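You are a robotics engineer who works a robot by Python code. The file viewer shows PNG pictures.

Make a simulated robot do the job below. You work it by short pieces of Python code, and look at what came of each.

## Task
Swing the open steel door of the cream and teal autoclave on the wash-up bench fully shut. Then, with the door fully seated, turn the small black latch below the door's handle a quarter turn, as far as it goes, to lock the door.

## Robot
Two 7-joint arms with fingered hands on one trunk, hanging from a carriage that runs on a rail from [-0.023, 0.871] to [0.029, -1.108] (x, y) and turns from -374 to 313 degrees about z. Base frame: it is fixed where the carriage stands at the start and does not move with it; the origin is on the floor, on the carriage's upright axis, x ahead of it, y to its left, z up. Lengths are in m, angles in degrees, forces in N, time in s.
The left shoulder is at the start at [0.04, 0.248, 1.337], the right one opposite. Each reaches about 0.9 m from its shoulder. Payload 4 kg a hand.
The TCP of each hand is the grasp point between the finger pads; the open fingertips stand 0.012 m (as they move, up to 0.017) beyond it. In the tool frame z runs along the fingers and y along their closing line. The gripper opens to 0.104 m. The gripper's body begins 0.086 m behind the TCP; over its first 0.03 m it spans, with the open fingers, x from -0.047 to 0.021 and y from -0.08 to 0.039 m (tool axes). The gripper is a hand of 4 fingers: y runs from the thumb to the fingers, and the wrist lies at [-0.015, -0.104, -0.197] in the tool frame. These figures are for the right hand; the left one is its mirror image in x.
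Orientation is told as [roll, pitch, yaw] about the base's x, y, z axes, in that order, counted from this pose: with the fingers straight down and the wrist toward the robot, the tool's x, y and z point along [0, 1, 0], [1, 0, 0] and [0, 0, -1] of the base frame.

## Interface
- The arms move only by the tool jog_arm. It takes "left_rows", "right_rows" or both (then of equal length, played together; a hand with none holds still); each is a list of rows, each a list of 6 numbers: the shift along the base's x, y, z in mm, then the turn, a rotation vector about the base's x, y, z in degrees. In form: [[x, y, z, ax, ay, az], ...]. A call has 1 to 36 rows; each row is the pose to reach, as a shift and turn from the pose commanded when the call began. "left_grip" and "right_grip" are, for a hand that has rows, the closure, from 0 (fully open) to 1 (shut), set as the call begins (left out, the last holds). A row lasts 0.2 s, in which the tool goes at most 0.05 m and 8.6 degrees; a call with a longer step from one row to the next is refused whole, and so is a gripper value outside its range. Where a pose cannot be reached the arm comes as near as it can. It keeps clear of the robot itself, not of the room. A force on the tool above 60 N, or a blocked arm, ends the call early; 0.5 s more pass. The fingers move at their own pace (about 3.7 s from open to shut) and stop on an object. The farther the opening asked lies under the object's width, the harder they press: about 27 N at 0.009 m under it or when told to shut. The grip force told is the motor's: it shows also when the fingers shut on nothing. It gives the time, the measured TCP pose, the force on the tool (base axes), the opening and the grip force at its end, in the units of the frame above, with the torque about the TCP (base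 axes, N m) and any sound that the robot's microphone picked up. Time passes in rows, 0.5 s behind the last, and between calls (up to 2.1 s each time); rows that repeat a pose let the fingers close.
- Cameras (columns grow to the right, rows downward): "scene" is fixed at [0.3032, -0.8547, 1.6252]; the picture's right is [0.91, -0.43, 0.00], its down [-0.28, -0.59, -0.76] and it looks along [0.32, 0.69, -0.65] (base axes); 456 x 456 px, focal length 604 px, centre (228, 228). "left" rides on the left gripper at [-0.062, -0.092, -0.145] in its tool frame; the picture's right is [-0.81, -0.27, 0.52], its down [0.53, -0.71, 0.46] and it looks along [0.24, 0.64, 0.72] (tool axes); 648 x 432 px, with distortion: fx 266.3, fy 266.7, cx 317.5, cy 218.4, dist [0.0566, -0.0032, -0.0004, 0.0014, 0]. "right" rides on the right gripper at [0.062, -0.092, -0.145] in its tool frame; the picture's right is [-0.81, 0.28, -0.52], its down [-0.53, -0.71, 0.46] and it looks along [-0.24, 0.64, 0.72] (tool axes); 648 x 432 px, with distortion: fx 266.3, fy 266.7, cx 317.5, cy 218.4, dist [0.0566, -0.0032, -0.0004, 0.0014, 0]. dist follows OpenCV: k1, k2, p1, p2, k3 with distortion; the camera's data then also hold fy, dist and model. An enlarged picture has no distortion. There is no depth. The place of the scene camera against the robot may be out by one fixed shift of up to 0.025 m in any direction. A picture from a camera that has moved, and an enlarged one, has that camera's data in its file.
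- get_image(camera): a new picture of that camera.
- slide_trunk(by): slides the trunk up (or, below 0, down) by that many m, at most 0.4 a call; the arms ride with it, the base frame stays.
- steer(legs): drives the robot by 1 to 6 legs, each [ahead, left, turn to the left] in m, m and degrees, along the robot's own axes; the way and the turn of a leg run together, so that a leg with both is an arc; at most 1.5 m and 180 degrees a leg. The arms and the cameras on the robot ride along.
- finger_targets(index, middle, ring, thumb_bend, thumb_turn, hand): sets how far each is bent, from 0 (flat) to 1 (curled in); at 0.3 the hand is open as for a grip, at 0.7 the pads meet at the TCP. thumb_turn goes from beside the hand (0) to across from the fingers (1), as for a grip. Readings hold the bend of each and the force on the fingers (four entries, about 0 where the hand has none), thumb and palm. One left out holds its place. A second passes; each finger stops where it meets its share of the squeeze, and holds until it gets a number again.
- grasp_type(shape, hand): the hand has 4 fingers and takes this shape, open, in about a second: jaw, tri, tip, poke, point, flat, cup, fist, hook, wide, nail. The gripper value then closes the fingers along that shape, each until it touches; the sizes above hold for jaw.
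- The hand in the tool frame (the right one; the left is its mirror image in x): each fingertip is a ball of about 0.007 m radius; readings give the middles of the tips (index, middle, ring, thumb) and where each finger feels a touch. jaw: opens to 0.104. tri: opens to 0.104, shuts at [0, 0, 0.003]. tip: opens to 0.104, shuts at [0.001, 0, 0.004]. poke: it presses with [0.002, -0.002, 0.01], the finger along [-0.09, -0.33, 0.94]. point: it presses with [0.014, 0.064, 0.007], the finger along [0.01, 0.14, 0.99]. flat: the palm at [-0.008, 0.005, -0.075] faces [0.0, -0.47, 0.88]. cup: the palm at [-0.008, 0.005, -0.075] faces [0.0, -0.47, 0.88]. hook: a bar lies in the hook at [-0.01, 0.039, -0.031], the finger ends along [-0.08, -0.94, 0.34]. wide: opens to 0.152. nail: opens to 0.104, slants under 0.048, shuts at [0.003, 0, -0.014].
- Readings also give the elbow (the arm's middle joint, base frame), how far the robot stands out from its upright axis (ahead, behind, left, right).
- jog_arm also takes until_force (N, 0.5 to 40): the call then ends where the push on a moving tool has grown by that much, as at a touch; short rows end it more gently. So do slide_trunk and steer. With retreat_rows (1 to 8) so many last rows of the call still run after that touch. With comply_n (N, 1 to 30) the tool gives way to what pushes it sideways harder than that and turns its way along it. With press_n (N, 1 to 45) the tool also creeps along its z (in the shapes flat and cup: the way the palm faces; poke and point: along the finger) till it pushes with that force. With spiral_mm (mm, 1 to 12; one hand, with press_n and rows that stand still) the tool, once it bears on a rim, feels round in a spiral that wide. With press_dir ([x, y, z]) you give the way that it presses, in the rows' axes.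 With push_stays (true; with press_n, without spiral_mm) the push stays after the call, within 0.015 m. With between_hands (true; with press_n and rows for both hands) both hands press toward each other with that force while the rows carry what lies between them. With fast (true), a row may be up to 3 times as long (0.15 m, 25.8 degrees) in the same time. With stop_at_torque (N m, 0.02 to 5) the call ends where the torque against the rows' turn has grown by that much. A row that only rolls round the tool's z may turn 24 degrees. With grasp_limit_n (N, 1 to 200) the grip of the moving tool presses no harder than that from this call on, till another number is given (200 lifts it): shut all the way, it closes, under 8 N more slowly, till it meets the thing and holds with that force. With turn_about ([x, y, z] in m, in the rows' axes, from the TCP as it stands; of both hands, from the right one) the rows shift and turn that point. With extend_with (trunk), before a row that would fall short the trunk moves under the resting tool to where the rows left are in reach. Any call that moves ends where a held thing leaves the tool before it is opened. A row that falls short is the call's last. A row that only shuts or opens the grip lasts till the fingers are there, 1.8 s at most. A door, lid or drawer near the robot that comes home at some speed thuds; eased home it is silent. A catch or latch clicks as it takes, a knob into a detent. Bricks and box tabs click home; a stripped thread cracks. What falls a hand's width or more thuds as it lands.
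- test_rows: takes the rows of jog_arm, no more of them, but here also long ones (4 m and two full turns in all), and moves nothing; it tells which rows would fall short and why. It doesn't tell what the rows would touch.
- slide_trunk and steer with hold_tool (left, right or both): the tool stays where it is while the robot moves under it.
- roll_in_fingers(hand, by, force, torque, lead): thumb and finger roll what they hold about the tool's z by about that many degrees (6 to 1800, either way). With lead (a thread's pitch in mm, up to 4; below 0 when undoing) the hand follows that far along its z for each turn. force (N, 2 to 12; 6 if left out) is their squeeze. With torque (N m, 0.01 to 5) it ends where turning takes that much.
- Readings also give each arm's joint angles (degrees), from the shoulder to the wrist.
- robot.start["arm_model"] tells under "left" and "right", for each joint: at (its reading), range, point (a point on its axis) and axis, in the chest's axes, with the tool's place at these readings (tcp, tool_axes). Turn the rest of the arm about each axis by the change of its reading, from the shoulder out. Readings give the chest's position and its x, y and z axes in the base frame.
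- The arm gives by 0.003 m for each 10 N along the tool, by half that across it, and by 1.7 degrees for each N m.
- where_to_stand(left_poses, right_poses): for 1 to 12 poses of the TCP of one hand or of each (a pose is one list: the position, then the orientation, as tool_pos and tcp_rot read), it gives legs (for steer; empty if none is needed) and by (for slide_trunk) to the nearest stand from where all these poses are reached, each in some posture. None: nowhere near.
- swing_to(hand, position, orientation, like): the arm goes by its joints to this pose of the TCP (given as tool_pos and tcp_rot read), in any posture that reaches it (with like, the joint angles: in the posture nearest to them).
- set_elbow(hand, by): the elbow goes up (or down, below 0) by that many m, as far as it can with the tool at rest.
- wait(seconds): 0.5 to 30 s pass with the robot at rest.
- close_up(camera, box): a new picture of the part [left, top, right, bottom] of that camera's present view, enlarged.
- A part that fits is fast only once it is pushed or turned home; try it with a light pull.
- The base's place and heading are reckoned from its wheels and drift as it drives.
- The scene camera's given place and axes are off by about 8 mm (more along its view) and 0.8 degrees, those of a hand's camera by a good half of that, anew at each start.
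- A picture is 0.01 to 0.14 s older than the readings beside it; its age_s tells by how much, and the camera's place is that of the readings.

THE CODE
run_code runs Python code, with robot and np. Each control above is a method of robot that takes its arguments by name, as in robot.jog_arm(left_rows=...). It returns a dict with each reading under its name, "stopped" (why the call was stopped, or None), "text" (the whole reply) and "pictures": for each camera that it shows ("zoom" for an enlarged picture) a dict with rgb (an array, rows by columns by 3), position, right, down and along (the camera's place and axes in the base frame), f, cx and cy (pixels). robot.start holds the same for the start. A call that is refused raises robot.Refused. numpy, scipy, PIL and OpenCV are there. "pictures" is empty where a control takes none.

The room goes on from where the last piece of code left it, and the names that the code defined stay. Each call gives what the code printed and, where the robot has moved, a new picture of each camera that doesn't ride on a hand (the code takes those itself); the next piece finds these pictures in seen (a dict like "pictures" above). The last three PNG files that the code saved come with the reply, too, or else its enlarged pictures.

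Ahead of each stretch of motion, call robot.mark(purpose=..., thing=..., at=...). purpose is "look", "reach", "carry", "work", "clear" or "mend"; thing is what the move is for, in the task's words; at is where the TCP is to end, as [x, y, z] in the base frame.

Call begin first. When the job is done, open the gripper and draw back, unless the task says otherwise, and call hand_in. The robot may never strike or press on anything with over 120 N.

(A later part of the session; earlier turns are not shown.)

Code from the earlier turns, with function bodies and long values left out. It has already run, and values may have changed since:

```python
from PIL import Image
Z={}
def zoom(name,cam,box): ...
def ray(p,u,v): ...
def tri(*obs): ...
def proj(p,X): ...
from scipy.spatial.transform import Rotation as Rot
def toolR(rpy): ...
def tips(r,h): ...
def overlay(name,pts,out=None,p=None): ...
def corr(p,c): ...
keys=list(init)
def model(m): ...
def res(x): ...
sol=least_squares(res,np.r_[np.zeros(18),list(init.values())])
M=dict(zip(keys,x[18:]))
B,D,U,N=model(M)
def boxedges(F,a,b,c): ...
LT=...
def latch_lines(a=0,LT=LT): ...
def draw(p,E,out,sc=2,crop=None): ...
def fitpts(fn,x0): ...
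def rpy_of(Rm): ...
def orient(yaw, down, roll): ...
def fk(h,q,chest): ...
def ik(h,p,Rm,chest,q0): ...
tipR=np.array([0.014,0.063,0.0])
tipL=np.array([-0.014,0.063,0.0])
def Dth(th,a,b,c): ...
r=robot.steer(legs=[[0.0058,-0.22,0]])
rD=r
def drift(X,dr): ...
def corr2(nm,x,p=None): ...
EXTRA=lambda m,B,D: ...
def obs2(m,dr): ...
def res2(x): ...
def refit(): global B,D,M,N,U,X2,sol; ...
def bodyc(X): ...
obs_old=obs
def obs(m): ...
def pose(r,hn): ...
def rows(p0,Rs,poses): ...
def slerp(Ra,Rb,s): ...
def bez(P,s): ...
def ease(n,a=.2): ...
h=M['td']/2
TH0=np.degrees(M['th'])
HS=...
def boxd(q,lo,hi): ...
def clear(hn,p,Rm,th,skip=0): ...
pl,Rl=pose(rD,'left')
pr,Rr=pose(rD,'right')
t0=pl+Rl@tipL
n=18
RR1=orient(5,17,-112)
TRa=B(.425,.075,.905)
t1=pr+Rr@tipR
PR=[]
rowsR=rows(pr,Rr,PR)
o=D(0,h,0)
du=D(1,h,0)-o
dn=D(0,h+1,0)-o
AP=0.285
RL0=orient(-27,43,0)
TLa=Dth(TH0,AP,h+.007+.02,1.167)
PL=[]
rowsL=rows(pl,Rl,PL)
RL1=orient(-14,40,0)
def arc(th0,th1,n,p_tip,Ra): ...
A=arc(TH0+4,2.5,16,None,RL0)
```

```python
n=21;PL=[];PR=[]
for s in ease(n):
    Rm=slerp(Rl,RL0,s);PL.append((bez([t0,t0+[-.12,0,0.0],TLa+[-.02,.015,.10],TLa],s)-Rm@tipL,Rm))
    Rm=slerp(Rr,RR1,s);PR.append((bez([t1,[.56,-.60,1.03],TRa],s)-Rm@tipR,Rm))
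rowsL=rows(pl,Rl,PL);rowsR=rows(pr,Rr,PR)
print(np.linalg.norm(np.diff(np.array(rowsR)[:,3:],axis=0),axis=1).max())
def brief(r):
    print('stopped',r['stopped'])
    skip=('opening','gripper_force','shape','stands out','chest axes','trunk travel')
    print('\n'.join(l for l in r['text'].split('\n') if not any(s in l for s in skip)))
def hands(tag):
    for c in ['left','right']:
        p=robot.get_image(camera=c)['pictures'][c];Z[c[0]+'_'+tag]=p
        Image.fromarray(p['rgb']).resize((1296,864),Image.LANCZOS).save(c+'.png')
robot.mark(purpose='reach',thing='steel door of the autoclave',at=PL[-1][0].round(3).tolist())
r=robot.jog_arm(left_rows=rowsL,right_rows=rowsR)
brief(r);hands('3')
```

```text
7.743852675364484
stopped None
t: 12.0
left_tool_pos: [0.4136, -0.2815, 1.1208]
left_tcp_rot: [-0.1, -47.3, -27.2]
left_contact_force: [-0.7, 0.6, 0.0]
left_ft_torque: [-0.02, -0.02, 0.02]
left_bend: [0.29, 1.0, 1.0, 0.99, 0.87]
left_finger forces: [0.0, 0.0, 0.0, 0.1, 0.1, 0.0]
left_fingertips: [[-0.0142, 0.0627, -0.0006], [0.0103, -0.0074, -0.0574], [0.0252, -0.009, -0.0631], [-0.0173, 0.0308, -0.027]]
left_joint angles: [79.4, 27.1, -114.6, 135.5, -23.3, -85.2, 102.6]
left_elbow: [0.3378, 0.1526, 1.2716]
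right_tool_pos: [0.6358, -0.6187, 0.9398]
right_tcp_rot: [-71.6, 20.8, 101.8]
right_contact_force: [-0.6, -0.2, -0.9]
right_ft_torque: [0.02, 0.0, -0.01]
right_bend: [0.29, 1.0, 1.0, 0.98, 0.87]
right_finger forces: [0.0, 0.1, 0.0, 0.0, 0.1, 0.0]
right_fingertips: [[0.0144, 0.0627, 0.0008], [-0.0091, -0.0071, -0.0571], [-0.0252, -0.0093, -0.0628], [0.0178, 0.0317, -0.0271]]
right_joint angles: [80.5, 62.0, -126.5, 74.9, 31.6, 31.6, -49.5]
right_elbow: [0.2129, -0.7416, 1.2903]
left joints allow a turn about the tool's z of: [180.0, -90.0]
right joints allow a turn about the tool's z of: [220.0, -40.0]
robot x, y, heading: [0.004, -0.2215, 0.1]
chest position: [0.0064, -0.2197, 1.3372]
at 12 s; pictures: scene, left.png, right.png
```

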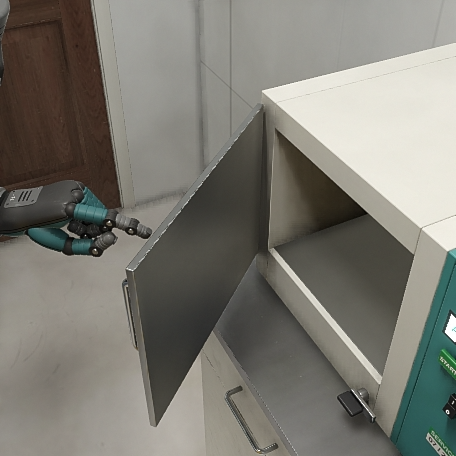

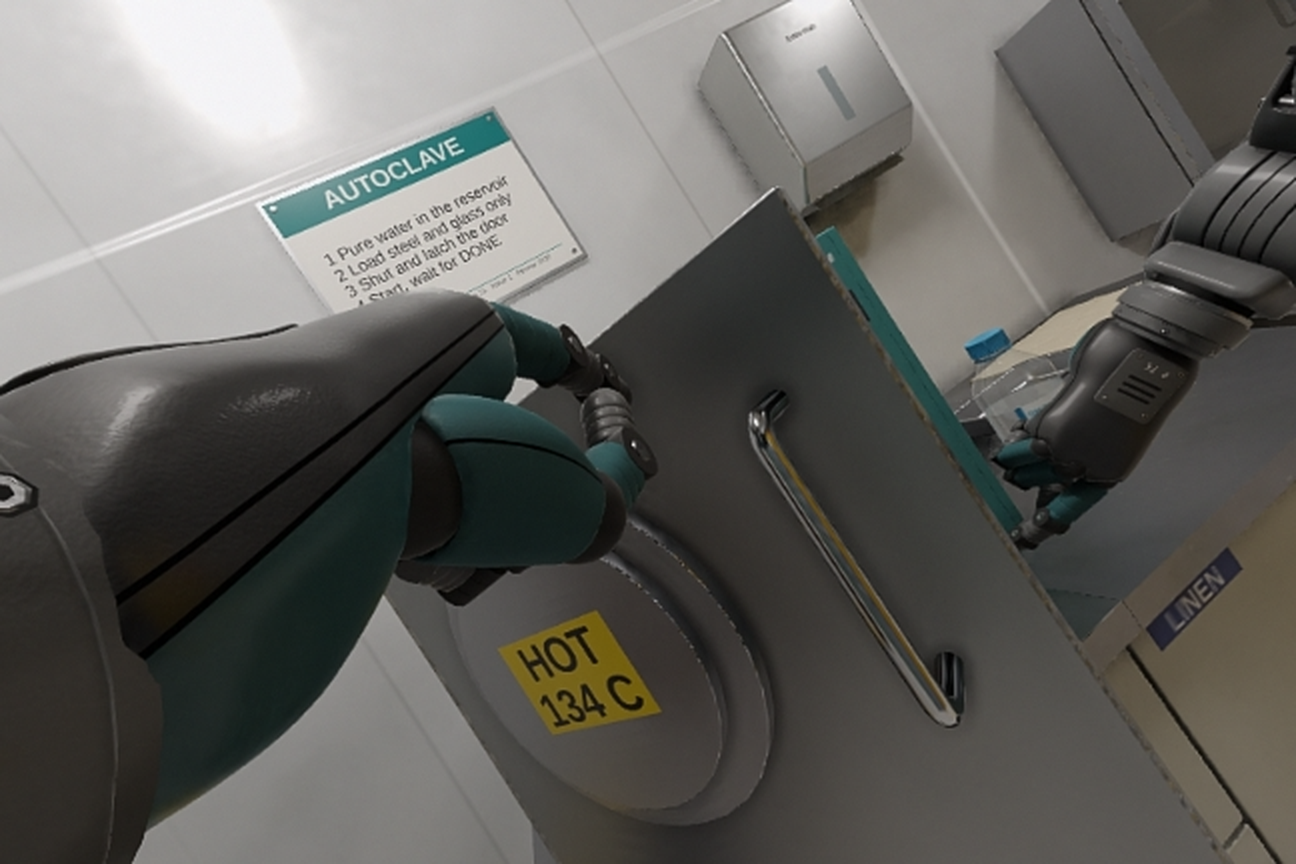

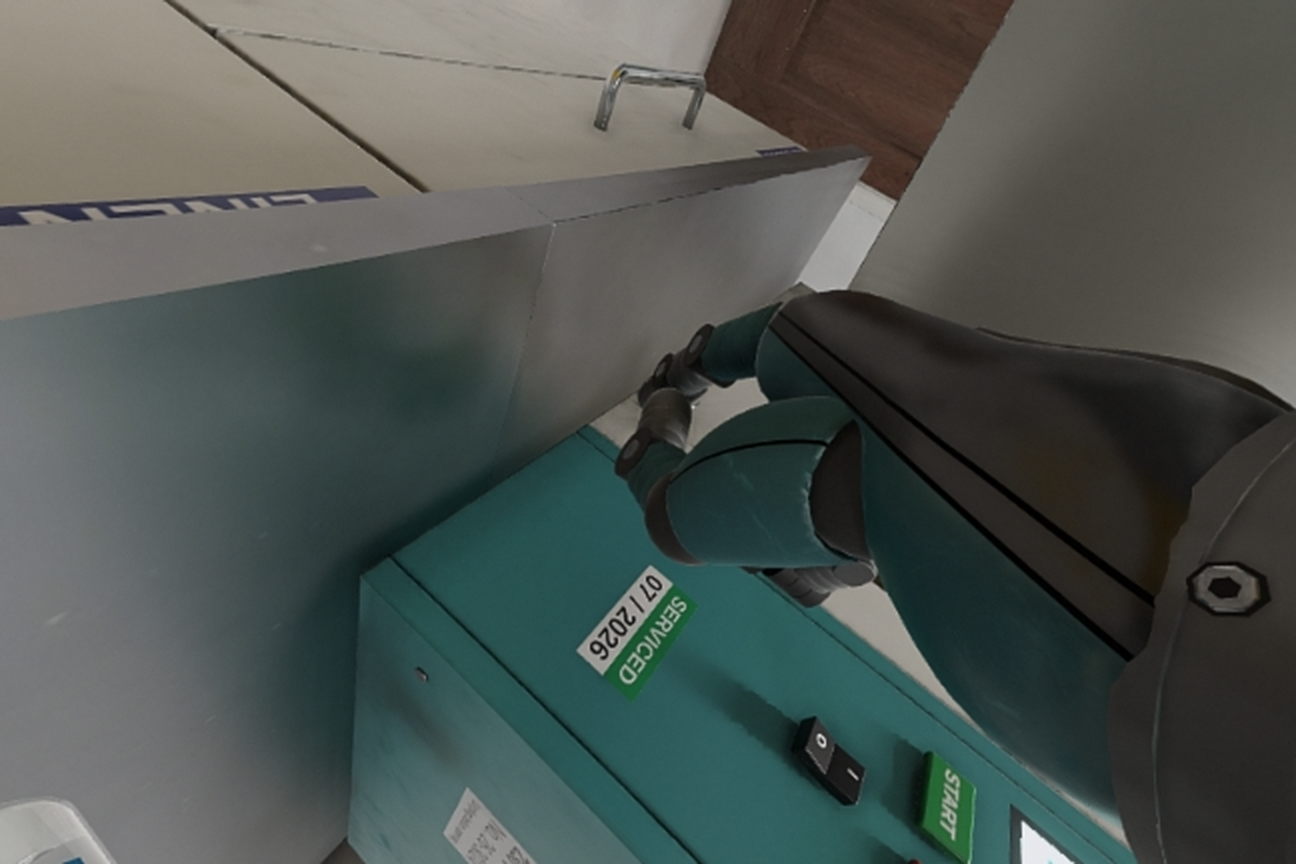

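```python
r3=r
keys+=['su','Wt'];M['su']=.44;M['Wt']=.52
def obs(m):
    o=obs_old(m);B=model(m)[0];o[19]=(B(m['bu'],m['bn'],m['bz']),[('l_b',172,416),('r_3',872/2,156/2)]);return o
EXTRA=lambda m,B,D:[(B(m['su'],m['bn'],m['bz']),[('r_3',553/2,224/2),('l_2',1207/2,544/2),('r_2',381/2,503/2),('l_3',1122/2,600/2)]),
 (B(m['Wt'],0,m['z0']),[('r_3',361/2,577/2),('l_2',1168/2,372/2),('r_2',512/2,446/2)]),
 (B(m['W'],0,m['z0']),[('r_3',587/2,425/2)]),
 (D(m['Ld'],m['td']/2,m['zt']),[('l_3',778/2,185/2)])]
refit();print(np.round(sol.fun[-39:],1))
E=[(e,'red') for e in boxedges(D,(0,M['Ld']),(-h,h),(M['zd'],M['zt']))]
T=tips(r3,'left')[0];o=D(0,h,0);dn=D(0,h+1,0)-o;print('gap',(T-o)@dn-.007)
Z['s_3']=seen['scene'];draw(corr2('s_3',X2),E+latch_lines()+[([T-[.003,0,0],T+[.003,0,0]],'lime')],'a',2)
```

```text
39.55073224038892 177 2.2116312200176598
{'ox': '0.6863±0.0007', 'oy': '-0.1408±0.0010', 'oz': '1.2098±0.0006', 'psi': '0.0237±0.0016', 'w': '0.0403±0.0003', 'W': '0.3809±0.0008', 't': '0.0380±0.0005', 'zb': '0.9365±0.0009', 'z0': '0.8653±0.0008', 'hu': '0.0086±0.0007', 'hn': '0.0069±0.0007', 'th': '0.8679±0.0022', 'Ld': '0.3705±0.0009', 'td': '0.0090±0.0005', 'zt': '1.1958±0.0007', 'zd': '0.9131±0.0017', 'wu0': '0.3089±0.0008', 'wu1': '0.3410±0.0008', 'wn': '0.0383±0.0004', 'wz': '0.8944±0.0010', 'tu0': '0.3103±0.0008', 'tu1': '0.3595±0.0008', 'tn': '0.0178±0.0004', 'tz': '0.8982±0.0010', 'bu': '-0.0497±0.0009', 'bn': '0.1202±0.0005', 'bz': '0.8503±0.0007', 'su': '0.4405±0.0009', 'Wt': '0.5199±0.0010'}
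[-0.0073 -0.0086  0.024 ] [0.4494 0.0624 0.1831]
[-0.0008 -0.0019  0.0029] [ 0.4995  0.2334 -0.3336]
[-0.0005 -0.0023  0.0046] [-0.0048  0.0758 -0.2408]
drift [-0.0018 -0.0027  0.0024]
axis [ 0.6939 -0.4621  0.8912]
[-0.9 -1.4 -0.5 -2.2 -0.6  0.5 -0.5  0.4 -0.5 -0.6  0.1 -1.2 -1.9  1.4
  1.1 -0.3 -0.1  0.5 -0.4 -0.5  1.3  0.6  0.1  0.3 -0.2 -0.6  0.8  1.4
  0.7 -1.  -0.1 -0.7  1.3 -0.   0.2 -0.7 -0.6 -0.7  0.6]
gap 0.0222997448857617
at 12 s; pictures: a.png
```

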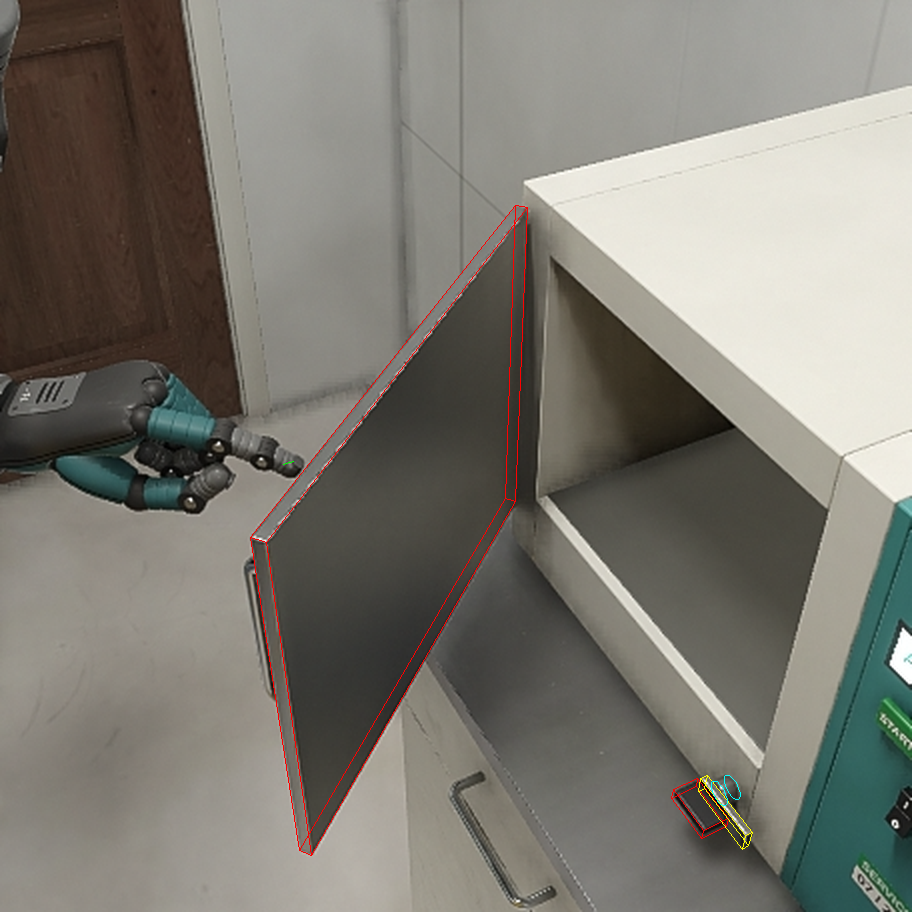

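```python
TH0=np.degrees(M['th']);h=M['td']/2
cL=PL[-1];cR=PR[-1]   # commanded poses
ta=cL[0]+cL[1]@tipL;th_a=TH0+4.2;off=ta-Dth(th_a,AP,h+.007,1.167)
A=[]
for s in ease(24,.3):
    Rm=slerp(cL[1],RL1,s);A.append((Dth(th_a+(2.0-th_a)*s,AP,h+.007,1.167)+off*(1-s)-Rm@tipL,Rm))
robot.mark(purpose='work',thing='steel door of the autoclave',at=A[-1][0].round(3).tolist())
r=robot.jog_arm(left_rows=rows(*cL,A));cL=A[-1]
brief(r);print(bodyc(tips(r,'left')[0]));hands('4')
```

```text
stopped None
t: 17.2
left_tool_pos: [0.6293, -0.4106, 1.1182]
left_tcp_rot: [-0.2, -50.1, -13.6]
left_contact_force: [-0.2, -0.6, -0.2]
left_ft_torque: [-0.01, 0.02, -0.05]
left_bend: [0.29, 1.0, 1.0, 0.99, 0.87]
left_finger forces: [0.0, 0.1, 0.1, 0.0, 0.0, 0.0]
left_fingertips: [[-0.0142, 0.0622, 0.0], [0.0103, -0.0074, -0.0574], [0.0252, -0.009, -0.0631], [-0.0173, 0.0308, -0.027]]
left_joint angles: [76.3, -1.1, -102.3, 80.6, -13.8, -70.5, 103.8]
left_elbow: [0.3583, -0.0034, 1.2555]
right_tool_pos: [0.636, -0.6194, 0.9393]
right_tcp_rot: [-71.6, 20.8, 101.7]
right_contact_force: [-0.1, -0.7, -1.1]
right_ft_torque: [-0.03, 0.01, -0.02]
right_bend: [0.29, 1.0, 1.0, 0.98, 0.87]
right_finger forces: [0.0, 0.0, 0.0, 0.0, 0.0, 0.1]
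right_fingertips: [[0.0144, 0.0627, 0.0008], [-0.0091, -0.0071, -0.0571], [-0.0252, -0.0093, -0.0628], [0.0178, 0.0317, -0.0271]]
right_joint angles: [80.5, 62.0, -126.5, 74.9, 31.6, 31.6, -49.4]
right_elbow: [0.2166, -0.743, 1.2928]
left joints allow a turn about the tool's z of: [170.0, -70.0]
robot x, y, heading: [0.004, -0.2215, 0.1]
chest position: [0.0062, -0.2217, 1.3371]
heard: click
[0.2923 0.0285 1.1659]
at 17 s; pictures: scene, left.png, right.png
```

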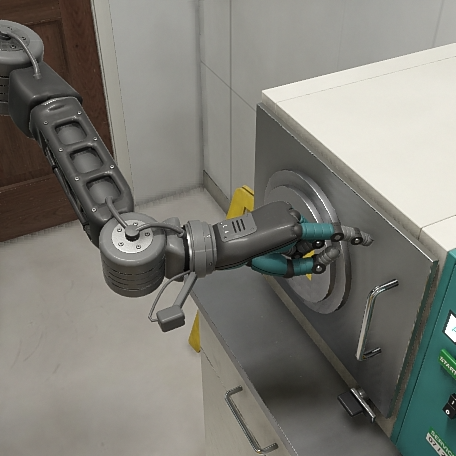

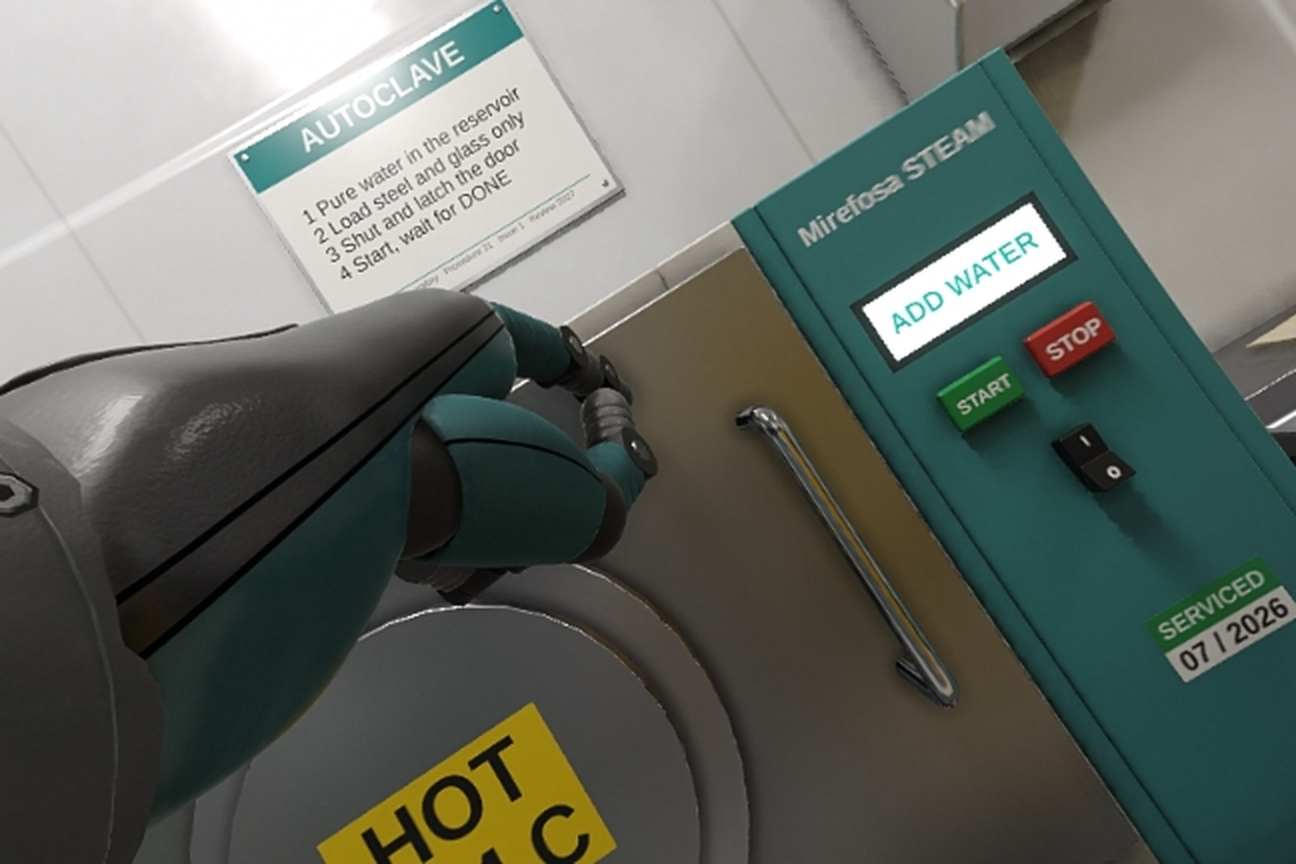

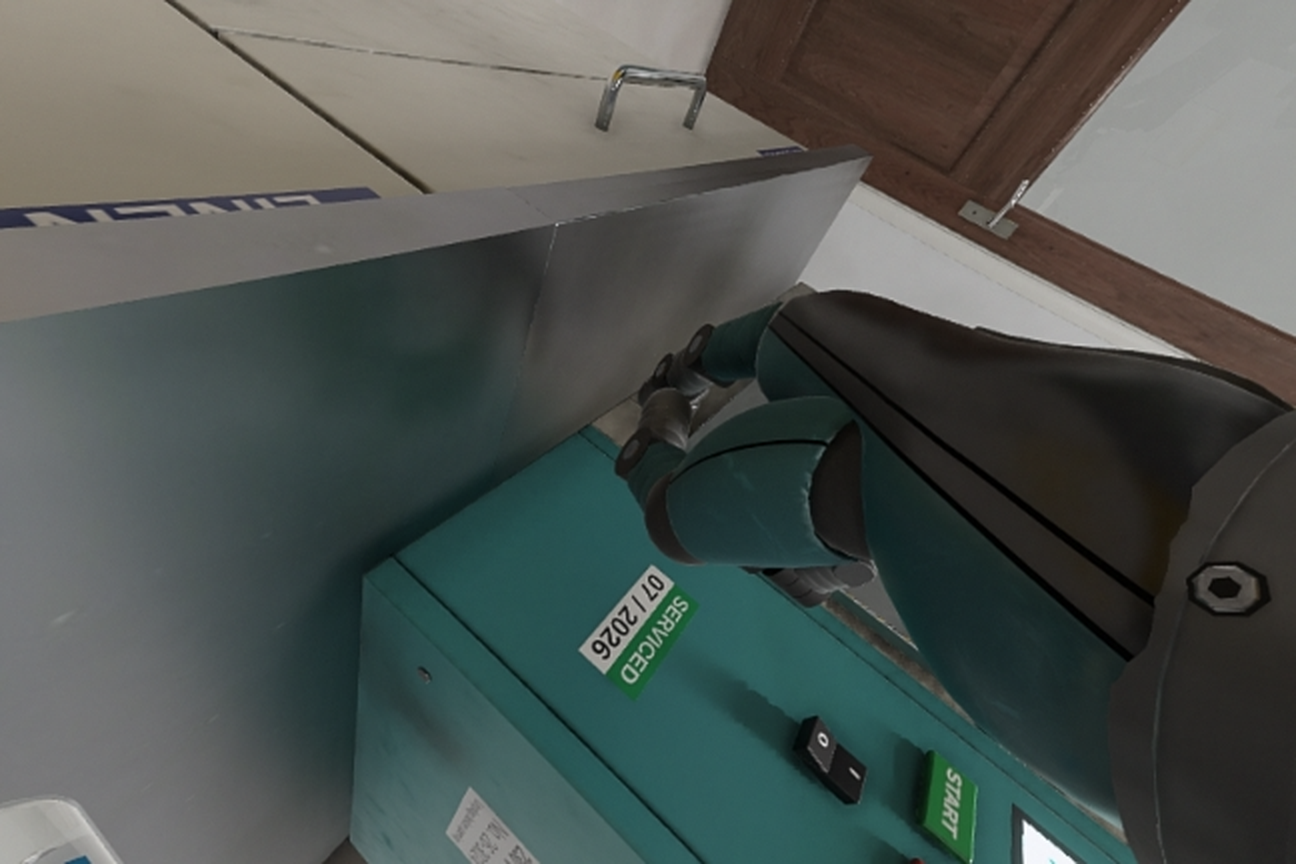

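```python
E=[(e,'red') for e in boxedges(lambda a,b,c:Dth(0,a,b,c),(0,M['Ld']),(-h,h),(M['zd'],M['zt']))]
zoom('s_c4','scene',[376,200,456,280]);zoom('s_l4','scene',[320,355,410,445])
draw(corr2('s_c4',X2),E,'a',2);draw(corr2('s_l4',X2),[],'b',2);draw(corr2('s_l4',X2),E+latch_lines(),'c',2)
```

```text
s_c4 (456, 456, 3) {'position': array([ 0.3032, -0.8547,  1.6252]), 'right': array([ 0.9051, -0.4253,  0.    ]), 'down': array([-0.2767, -0.5889, -0.7594]), 'along': array([ 0.3229,  0.6873, -0.6507]), 'f': 3442.7, 'cx': -843.6, 'cy': 159.6, 'age_s': 0.09}
s_l4 (456, 456, 3) {'position': array([ 0.3032, -0.8547,  1.6252]), 'right': array([ 0.9051, -0.4253,  0.    ]), 'down': array([-0.2767, -0.5889, -0.7594]), 'along': array([ 0.3229,  0.6873, -0.6507]), 'f': 3060.2, 'cx': -466.1, 'cy': -643.5, 'age_s': 0.09}
at 17 s; pictures: a.png, b.png, c.png
```

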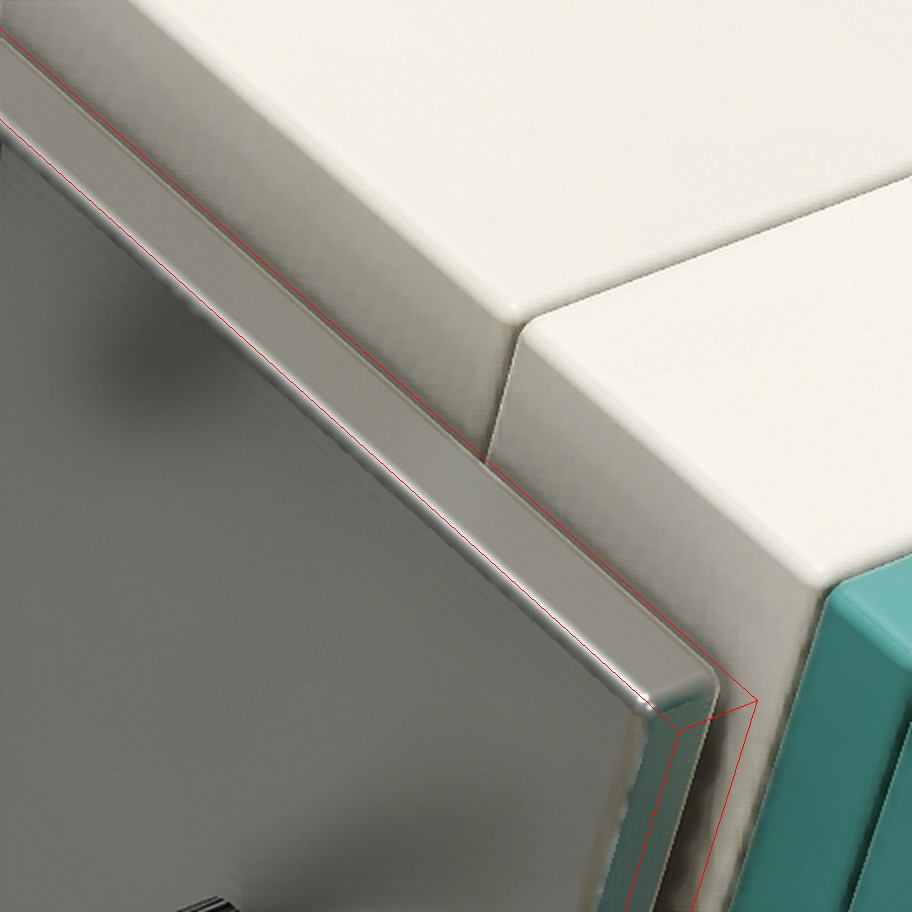

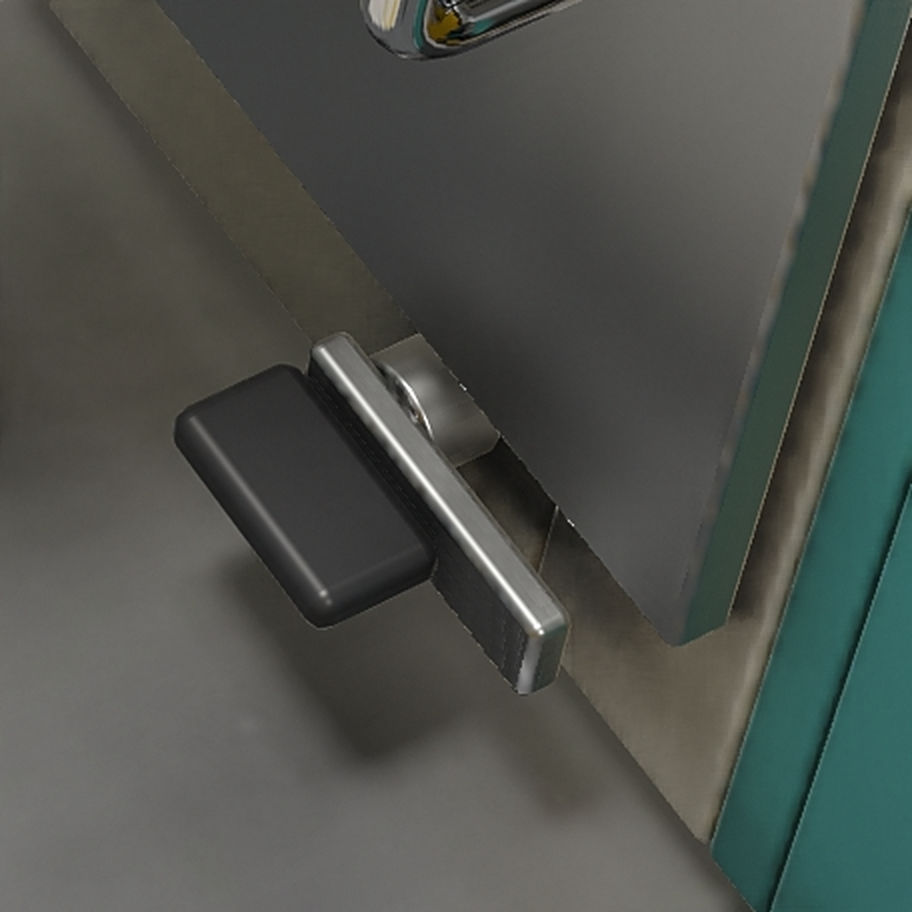

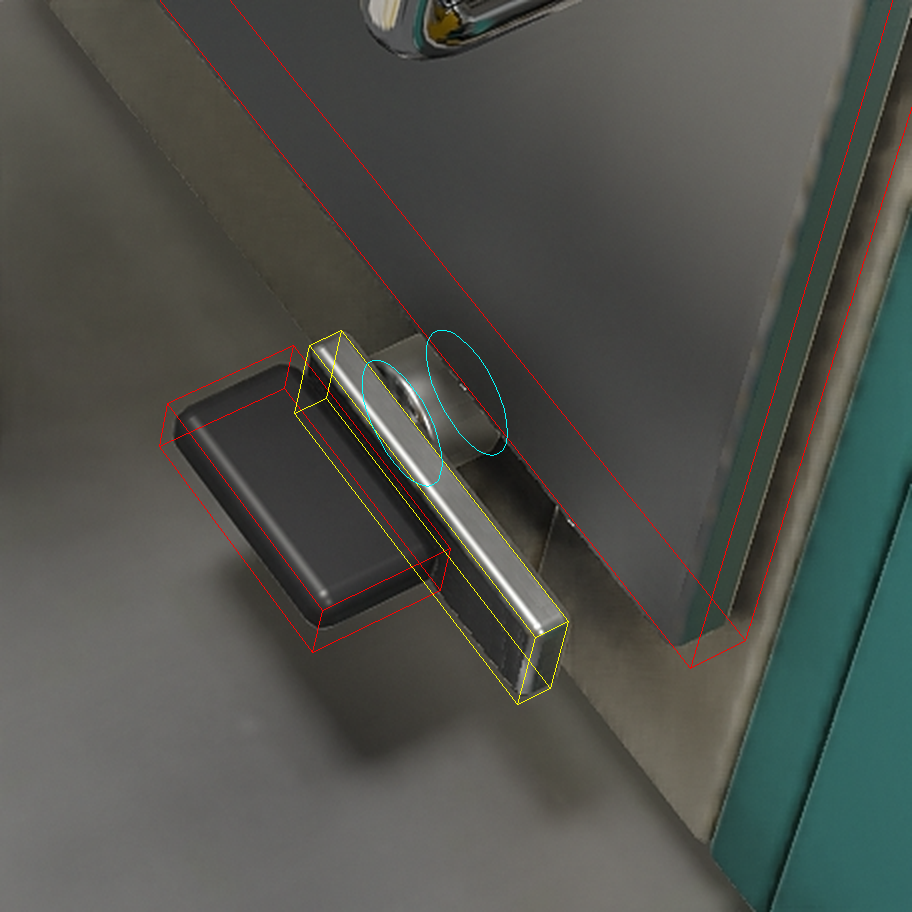

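```python
A=[(cL[0]-N*d,cL[1]) for d in(.004,.007,.009,.0105,.012,.0135,.015)]
robot.mark(purpose='work',thing='steel door of the autoclave',at=(cL[0]-N*.011).round(3).tolist())
r=robot.jog_arm(left_rows=rows(*cL,A),until_force=4)
brief(r);print(bodyc(tips(r,'left')[0]));r5=r
zoom('s_c5','scene',[376,200,456,280]);draw(corr2('s_c5',X2),E,'a',2)
```

```text
stopped stopped in row 5 (left hand): the force on the tool changed by as much as was asked; the commanded pose now lies on the row's line, as far along as the tool got
t: 18.8
left_tool_pos: [0.635, -0.4108, 1.1179]
left_tcp_rot: [-0.3, -50.2, -13.7]
left_contact_force: [-1.0, -0.4, 0.6]
left_ft_torque: [0.02, -0.03, -0.03]
left_bend: [0.29, 1.0, 1.0, 0.99, 0.87]
left_finger forces: [1.2, 0.0, 0.0, 0.0, 0.0, 0.0]
left_fingertips: [[-0.0142, 0.0622, 0.0], [0.0103, -0.0074, -0.0574], [0.0252, -0.009, -0.0631], [-0.0173, 0.0308, -0.027]]
left_touch: [[-0.0103, 0.0694, 0.0043], -, -, -]
left_joint angles: [76.7, -1.5, -102.8, 79.0, -13.5, -69.4, 104.6]
left_elbow: [0.3599, -0.0078, 1.2594]
right_tool_pos: [0.6358, -0.6193, 0.9392]
right_tcp_rot: [-71.6, 20.8, 101.8]
right_contact_force: [-0.1, -0.1, 0.1]
right_ft_torque: [-0.01, -0.01, -0.02]
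right_bend: [0.29, 1.0, 1.0, 0.98, 0.87]
right_finger forces: [0.0, 0.0, 0.1, 0.1, 0.0, 0.0]
right_fingertips: [[0.0144, 0.0627, 0.0008], [-0.0091, -0.0071, -0.0571], [-0.0252, -0.0093, -0.0628], [0.0178, 0.0317, -0.0271]]
right_joint angles: [80.4, 62.0, -126.5, 74.8, 31.6, 31.7, -49.5]
right_elbow: [0.2133, -0.7424, 1.2905]
left joints allow a turn about the tool's z of: [170.0, -70.0]
robot x, y, heading: [0.004, -0.2215, 0.1]
chest position: [0.0064, -0.2207, 1.3383]
stopped in row 5 (left hand): the force on the tool changed by as much as was asked; the commanded pose now lies on the row's line, as far along as the tool got
[0.2927 0.023  1.1657]
s_c5 (456, 456, 3) {'position': array([ 0.3032, -0.8547,  1.6252]), 'right': array([ 0.9051, -0.4253,  0.    ]), 'down': array([-0.2767, -0.5889, -0.7594]), 'along': array([ 0.3229,  0.6873, -0.6507]), 'f': 3442.7, 'cx': -843.6, 'cy': 159.6, 'age_s': 0.089}
at 19 s; pictures: scene, s_c5.png, a.png
```

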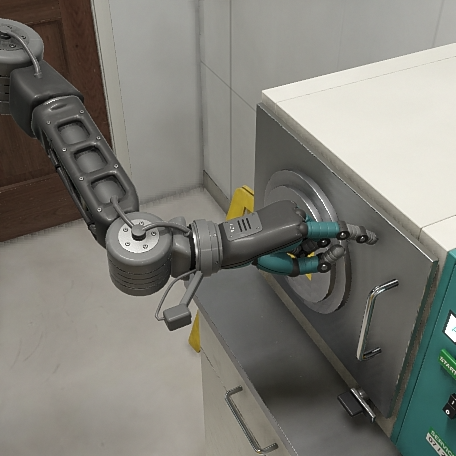

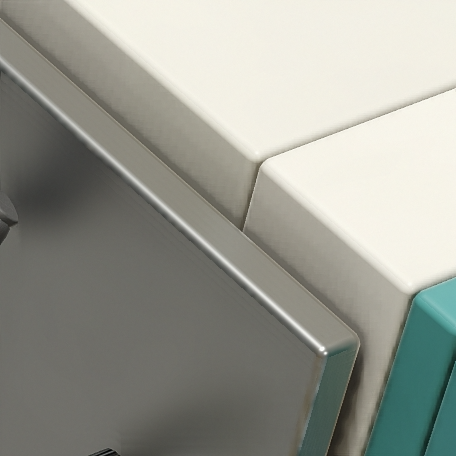

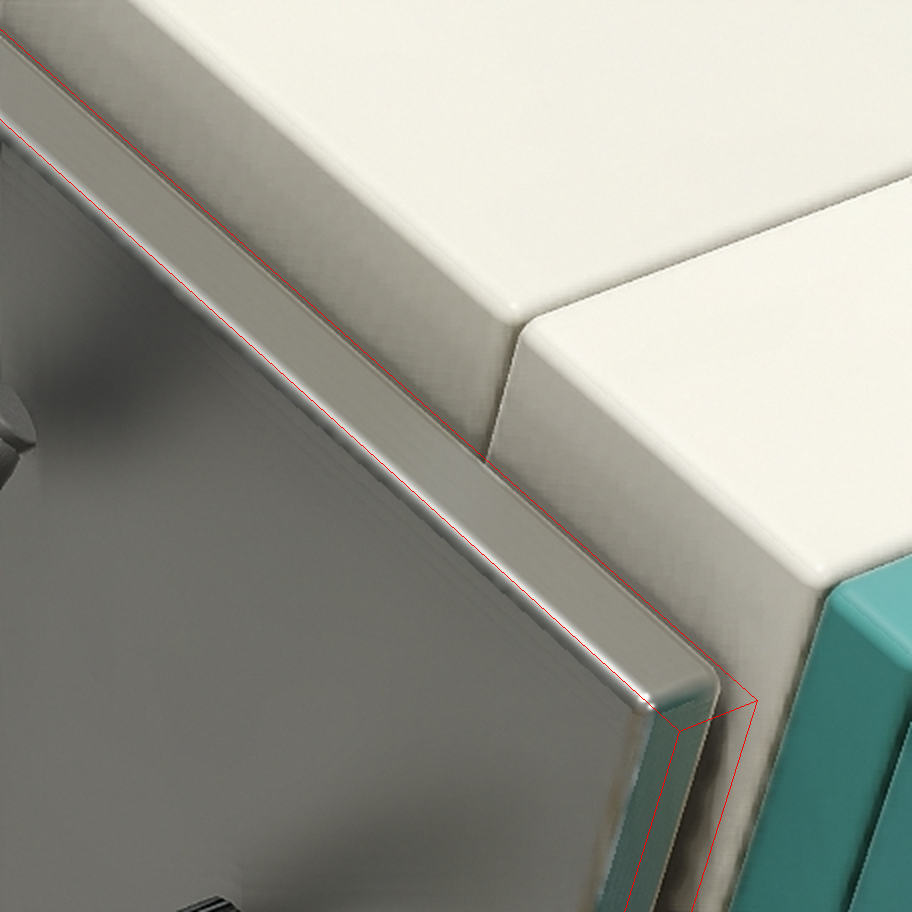

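```python
NT=0.0345
def LP(du,dz,n=NT): return B(LT['u']+du,n,LT['z']+dz)
tipR=np.array(r5['right_fingertips'][0])
tb=cR[0]+cR[1]@tipR;te=LP(.0165,-.021)
n=11;cL=pose(r5,'left')
PR=[(bez([tb,LP(.04,-.022,.075),LP(.02,-.021,.055),te],s)-cR[1]@tipR,cR[1]) for s in ease(n,.3)]
PL=[(cL[0]+(N*.11-U*.02)*s,cL[1]) for s in ease(n,.3)]
print(clear('right',*PR[-1],0))
t=robot.test_rows(left_rows=rows(*cL,PL),right_rows=rows(*cR,PR))['text'];print(t)
if t.startswith('every'):
    robot.mark(purpose='reach',thing='small black latch',at=PR[-1][0].round(3).tolist())
    r=robot.jog_arm(left_rows=rows(*cL,PL),right_rows=rows(*cR,PR));cR=PR[-1];cL=PL[-1]
    brief(r)
def look(tag,r,ang=0):
    T=tips(r,'right')[0];print('tip from axis',bodyc(T)-[LT['u'],0,LT['z']])
    p=robot.get_image(camera='left')['pictures']['left'];u,v=proj(p,LP(0,0));print(u,v)
    u=int(np.clip(u,54,594));v=int(np.clip(v,36,396))
    for nm,cam,box in(('s_l'+tag,'scene',[310,360,406,456]),('l_l'+tag,'left',[u-54,v-36,u+54,v+36]),('r_l'+tag,'right',[270,160,390,240])):
        Z[nm]=robot.close_up(camera=cam,box=box)['pictures']['zoom']
        draw(corr2(nm,X2),[([T-d*.002,T+d*.002],'lime') for d in np.eye(3)]+([] if ang is None else [e for e in latch_lines(np.radians(ang)) if e[1]!='cyan']),'v_'+cam,2)
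look('6',r)
```

```text
{'door': 0.024, 'handle': 0.053, 'boss': 0.087, 'body': 0.028, 'panel': 0.076, 'bench': 0.013}
every row is in reach
left fingertips at the last pose, as now bent (base frame): [[0.561, -0.416, 1.165], [0.482, -0.372, 1.149], [0.48, -0.356, 1.151], [0.521, -0.41, 1.159]]
right fingertips at the last pose, as now bent (base frame): [[0.659, -0.48, 0.87], [0.623, -0.539, 0.932], [0.622, -0.536, 0.949], [0.638, -0.512, 0.887]]
stopped None
t: 21.4
left_tool_pos: [0.5254, -0.3931, 1.1176]
left_tcp_rot: [-0.2, -50.1, -13.8]
left_contact_force: [-0.4, -0.2, -0.1]
left_ft_torque: [0.0, -0.01, 0.02]
left_bend: [0.29, 1.0, 1.0, 0.99, 0.87]
left_finger forces: [0.1, 0.1, 0.1, 0.1, 0.0, 0.1]
left_fingertips: [[-0.0142, 0.0622, 0.0], [0.0103, -0.0074, -0.0574], [0.0252, -0.009, -0.0631], [-0.0173, 0.0308, -0.027]]
left_joint angles: [73.7, 3.2, -103.6, 100.8, -16.7, -86.8, 100.7]
left_elbow: [0.3559, 0.0164, 1.2387]
right_tool_pos: [0.6745, -0.5323, 0.9048]
right_tcp_rot: [-71.6, 20.8, 101.8]
right_contact_force: [0.3, 0.0, 0.6]
right_ft_torque: [0.0, -0.03, 0.02]
right_bend: [0.29, 1.0, 1.0, 0.98, 0.87]
right_finger forces: [0.1, 0.0, 0.1, 0.0, 0.0, 0.0]
right_fingertips: [[0.0144, 0.0627, 0.0008], [-0.0091, -0.0071, -0.0571], [-0.0252, -0.0093, -0.0628], [0.0178, 0.0317, -0.0271]]
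right_joint angles: [71.5, 50.6, -117.4, 69.6, 37.1, 24.6, -54.3]
right_elbow: [0.2579, -0.7024, 1.252]
left joints allow a turn about the tool's z of: [130.0, -80.0]
right joints allow a turn about the tool's z of: [270.0, -220.0]
robot x, y, heading: [0.004, -0.2215, 0.1]
chest position: [0.0065, -0.2207, 1.3384]
tip from axis [ 0.0176  0.0345 -0.0217]
484.38479188806133 390.71536988147864
at 21 s; pictures: scene, v_scene.png, v_left.png, v_right.png
```

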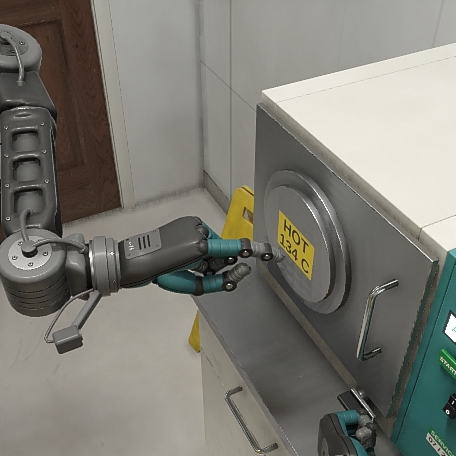

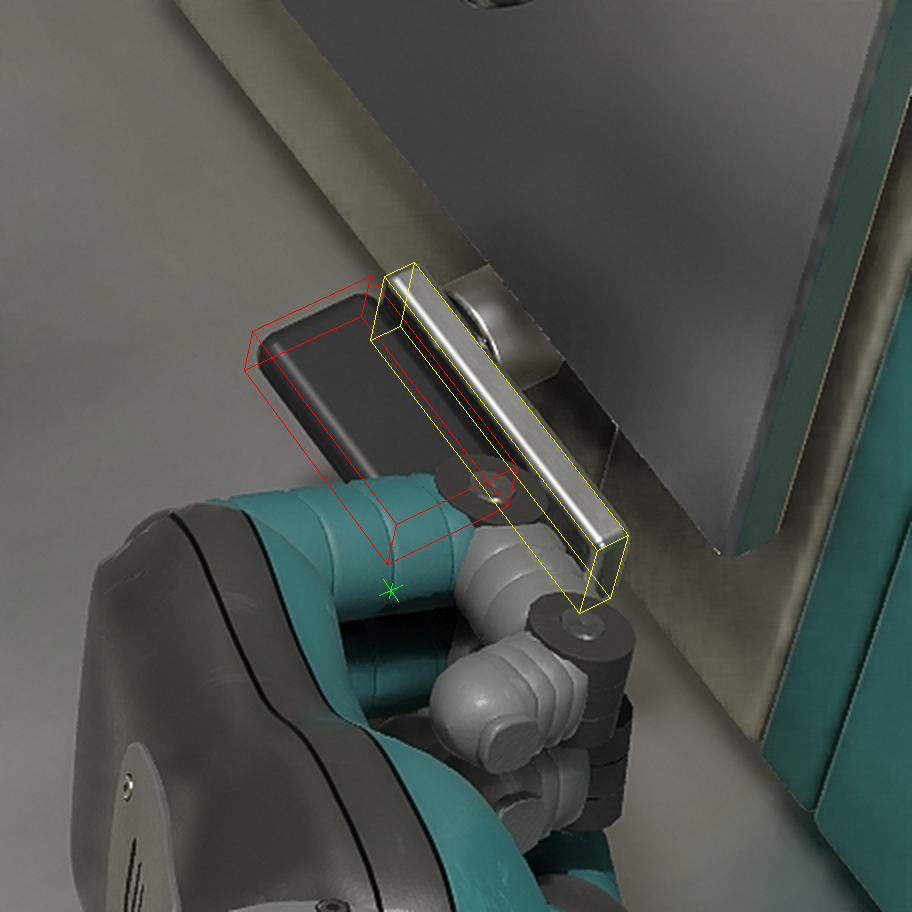

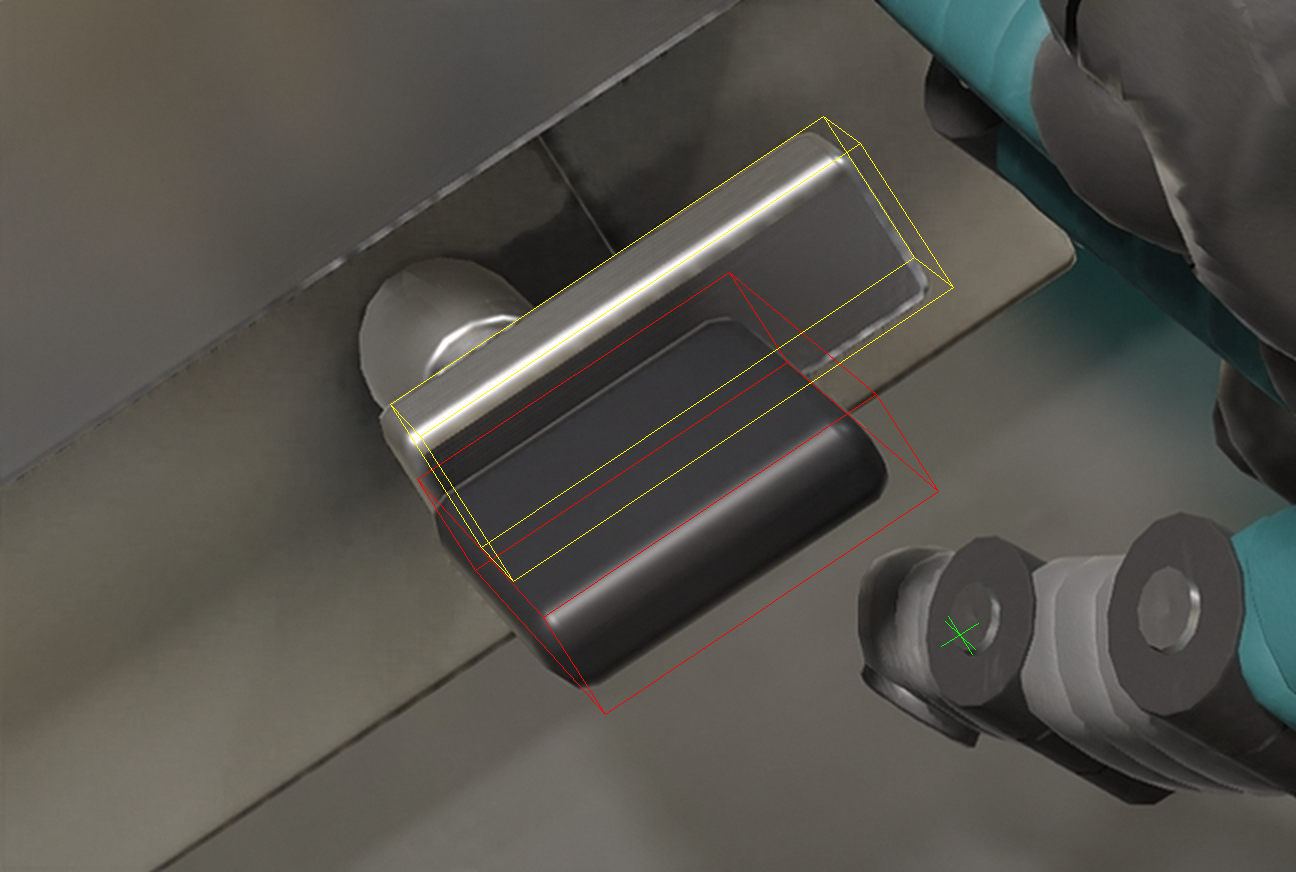

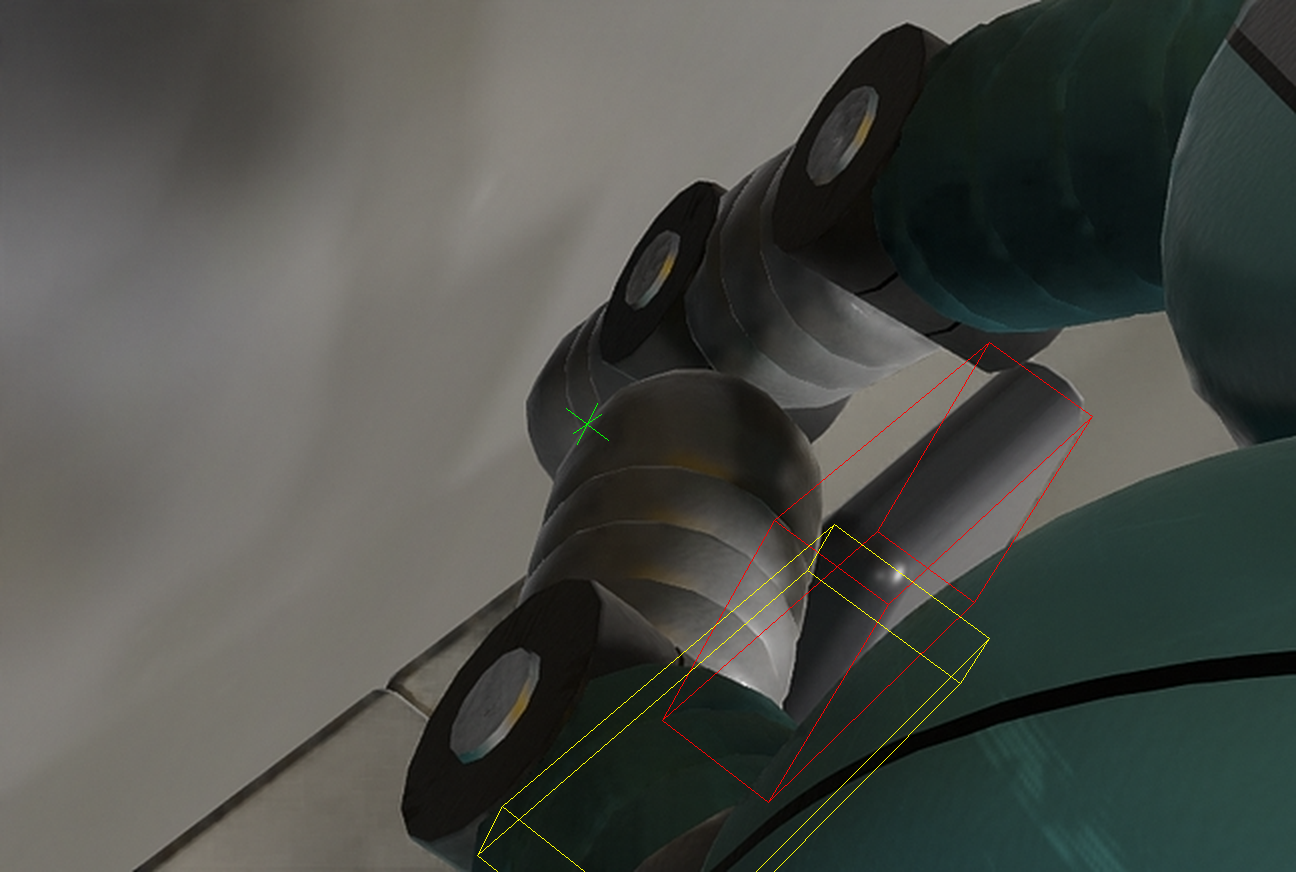

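```python
def arcpt(a,rr=.0145,s=-.0125,n=.032):
    a=np.radians(a);return LP(rr*np.cos(a)-s*np.sin(a)-.001,rr*np.sin(a)+s*np.cos(a),n)
W=[LP(.0148,-.017,.033)]+[arcpt(a) for a in range(0,91,10)]+[arcpt(90,s=s) for s in(-.011,-.0095,-.008,-.0065,-.005)]
PR=[(w-cR[1]@tipR,cR[1]) for w in W]
robot.mark(purpose='work',thing='small black latch',at=PR[-4][0].round(3).tolist())
r=robot.jog_arm(right_rows=rows(*cR,PR),until_force=8)
brief(r);look('7',r,90)
```

```text
stopped None
t: 25.1
left_tool_pos: [0.5258, -0.3936, 1.1183]
left_tcp_rot: [-0.3, -50.2, -13.8]
left_contact_force: [-0.9, 0.6, 0.2]
left_ft_torque: [0.01, 0.0, -0.01]
left_bend: [0.29, 1.0, 1.0, 0.99, 0.87]
left_finger forces: [0.0, 0.0, 0.0, 0.1, 0.0, 0.1]
left_fingertips: [[-0.0142, 0.0622, 0.0], [0.0103, -0.0074, -0.0574], [0.0252, -0.009, -0.0631], [-0.0173, 0.0308, -0.027]]
left_joint angles: [74.5, 3.1, -104.3, 100.8, -16.1, -87.0, 101.4]
left_elbow: [0.3568, 0.0158, 1.2426]
right_tool_pos: [0.6766, -0.5221, 0.9413]
right_tcp_rot: [-71.5, 21.2, 101.8]
right_contact_force: [0.0, -5.4, 1.5]
right_ft_torque: [-0.08, 0.03, 0.1]
right_bend: [0.31, 1.0, 1.0, 0.98, 0.87]
right_finger forces: [5.0, 0.0, 0.0, 0.0, 0.1, 0.0]
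right_fingertips: [[0.0138, 0.0601, 0.0011], [-0.0091, -0.0071, -0.0571], [-0.0252, -0.0093, -0.0628], [0.0178, 0.0317, -0.0271]]
right_touch: [[0.0112, 0.0662, -0.0022], -, -, -]
right_joint angles: [78.0, 52.9, -120.3, 76.3, 37.2, 20.6, -52.8]
right_elbow: [0.2555, -0.7095, 1.276]
right joints allow a turn about the tool's z of: [270.0, -40.0]
robot x, y, heading: [0.004, -0.2215, 0.1]
chest position: [0.0054, -0.2206, 1.339]
heard: click
tip from axis [0.0098 0.0313 0.0158]
483.2852167002792 391.3949249385655
at 25 s; pictures: scene, v_scene.png, v_left.png, v_right.png
```

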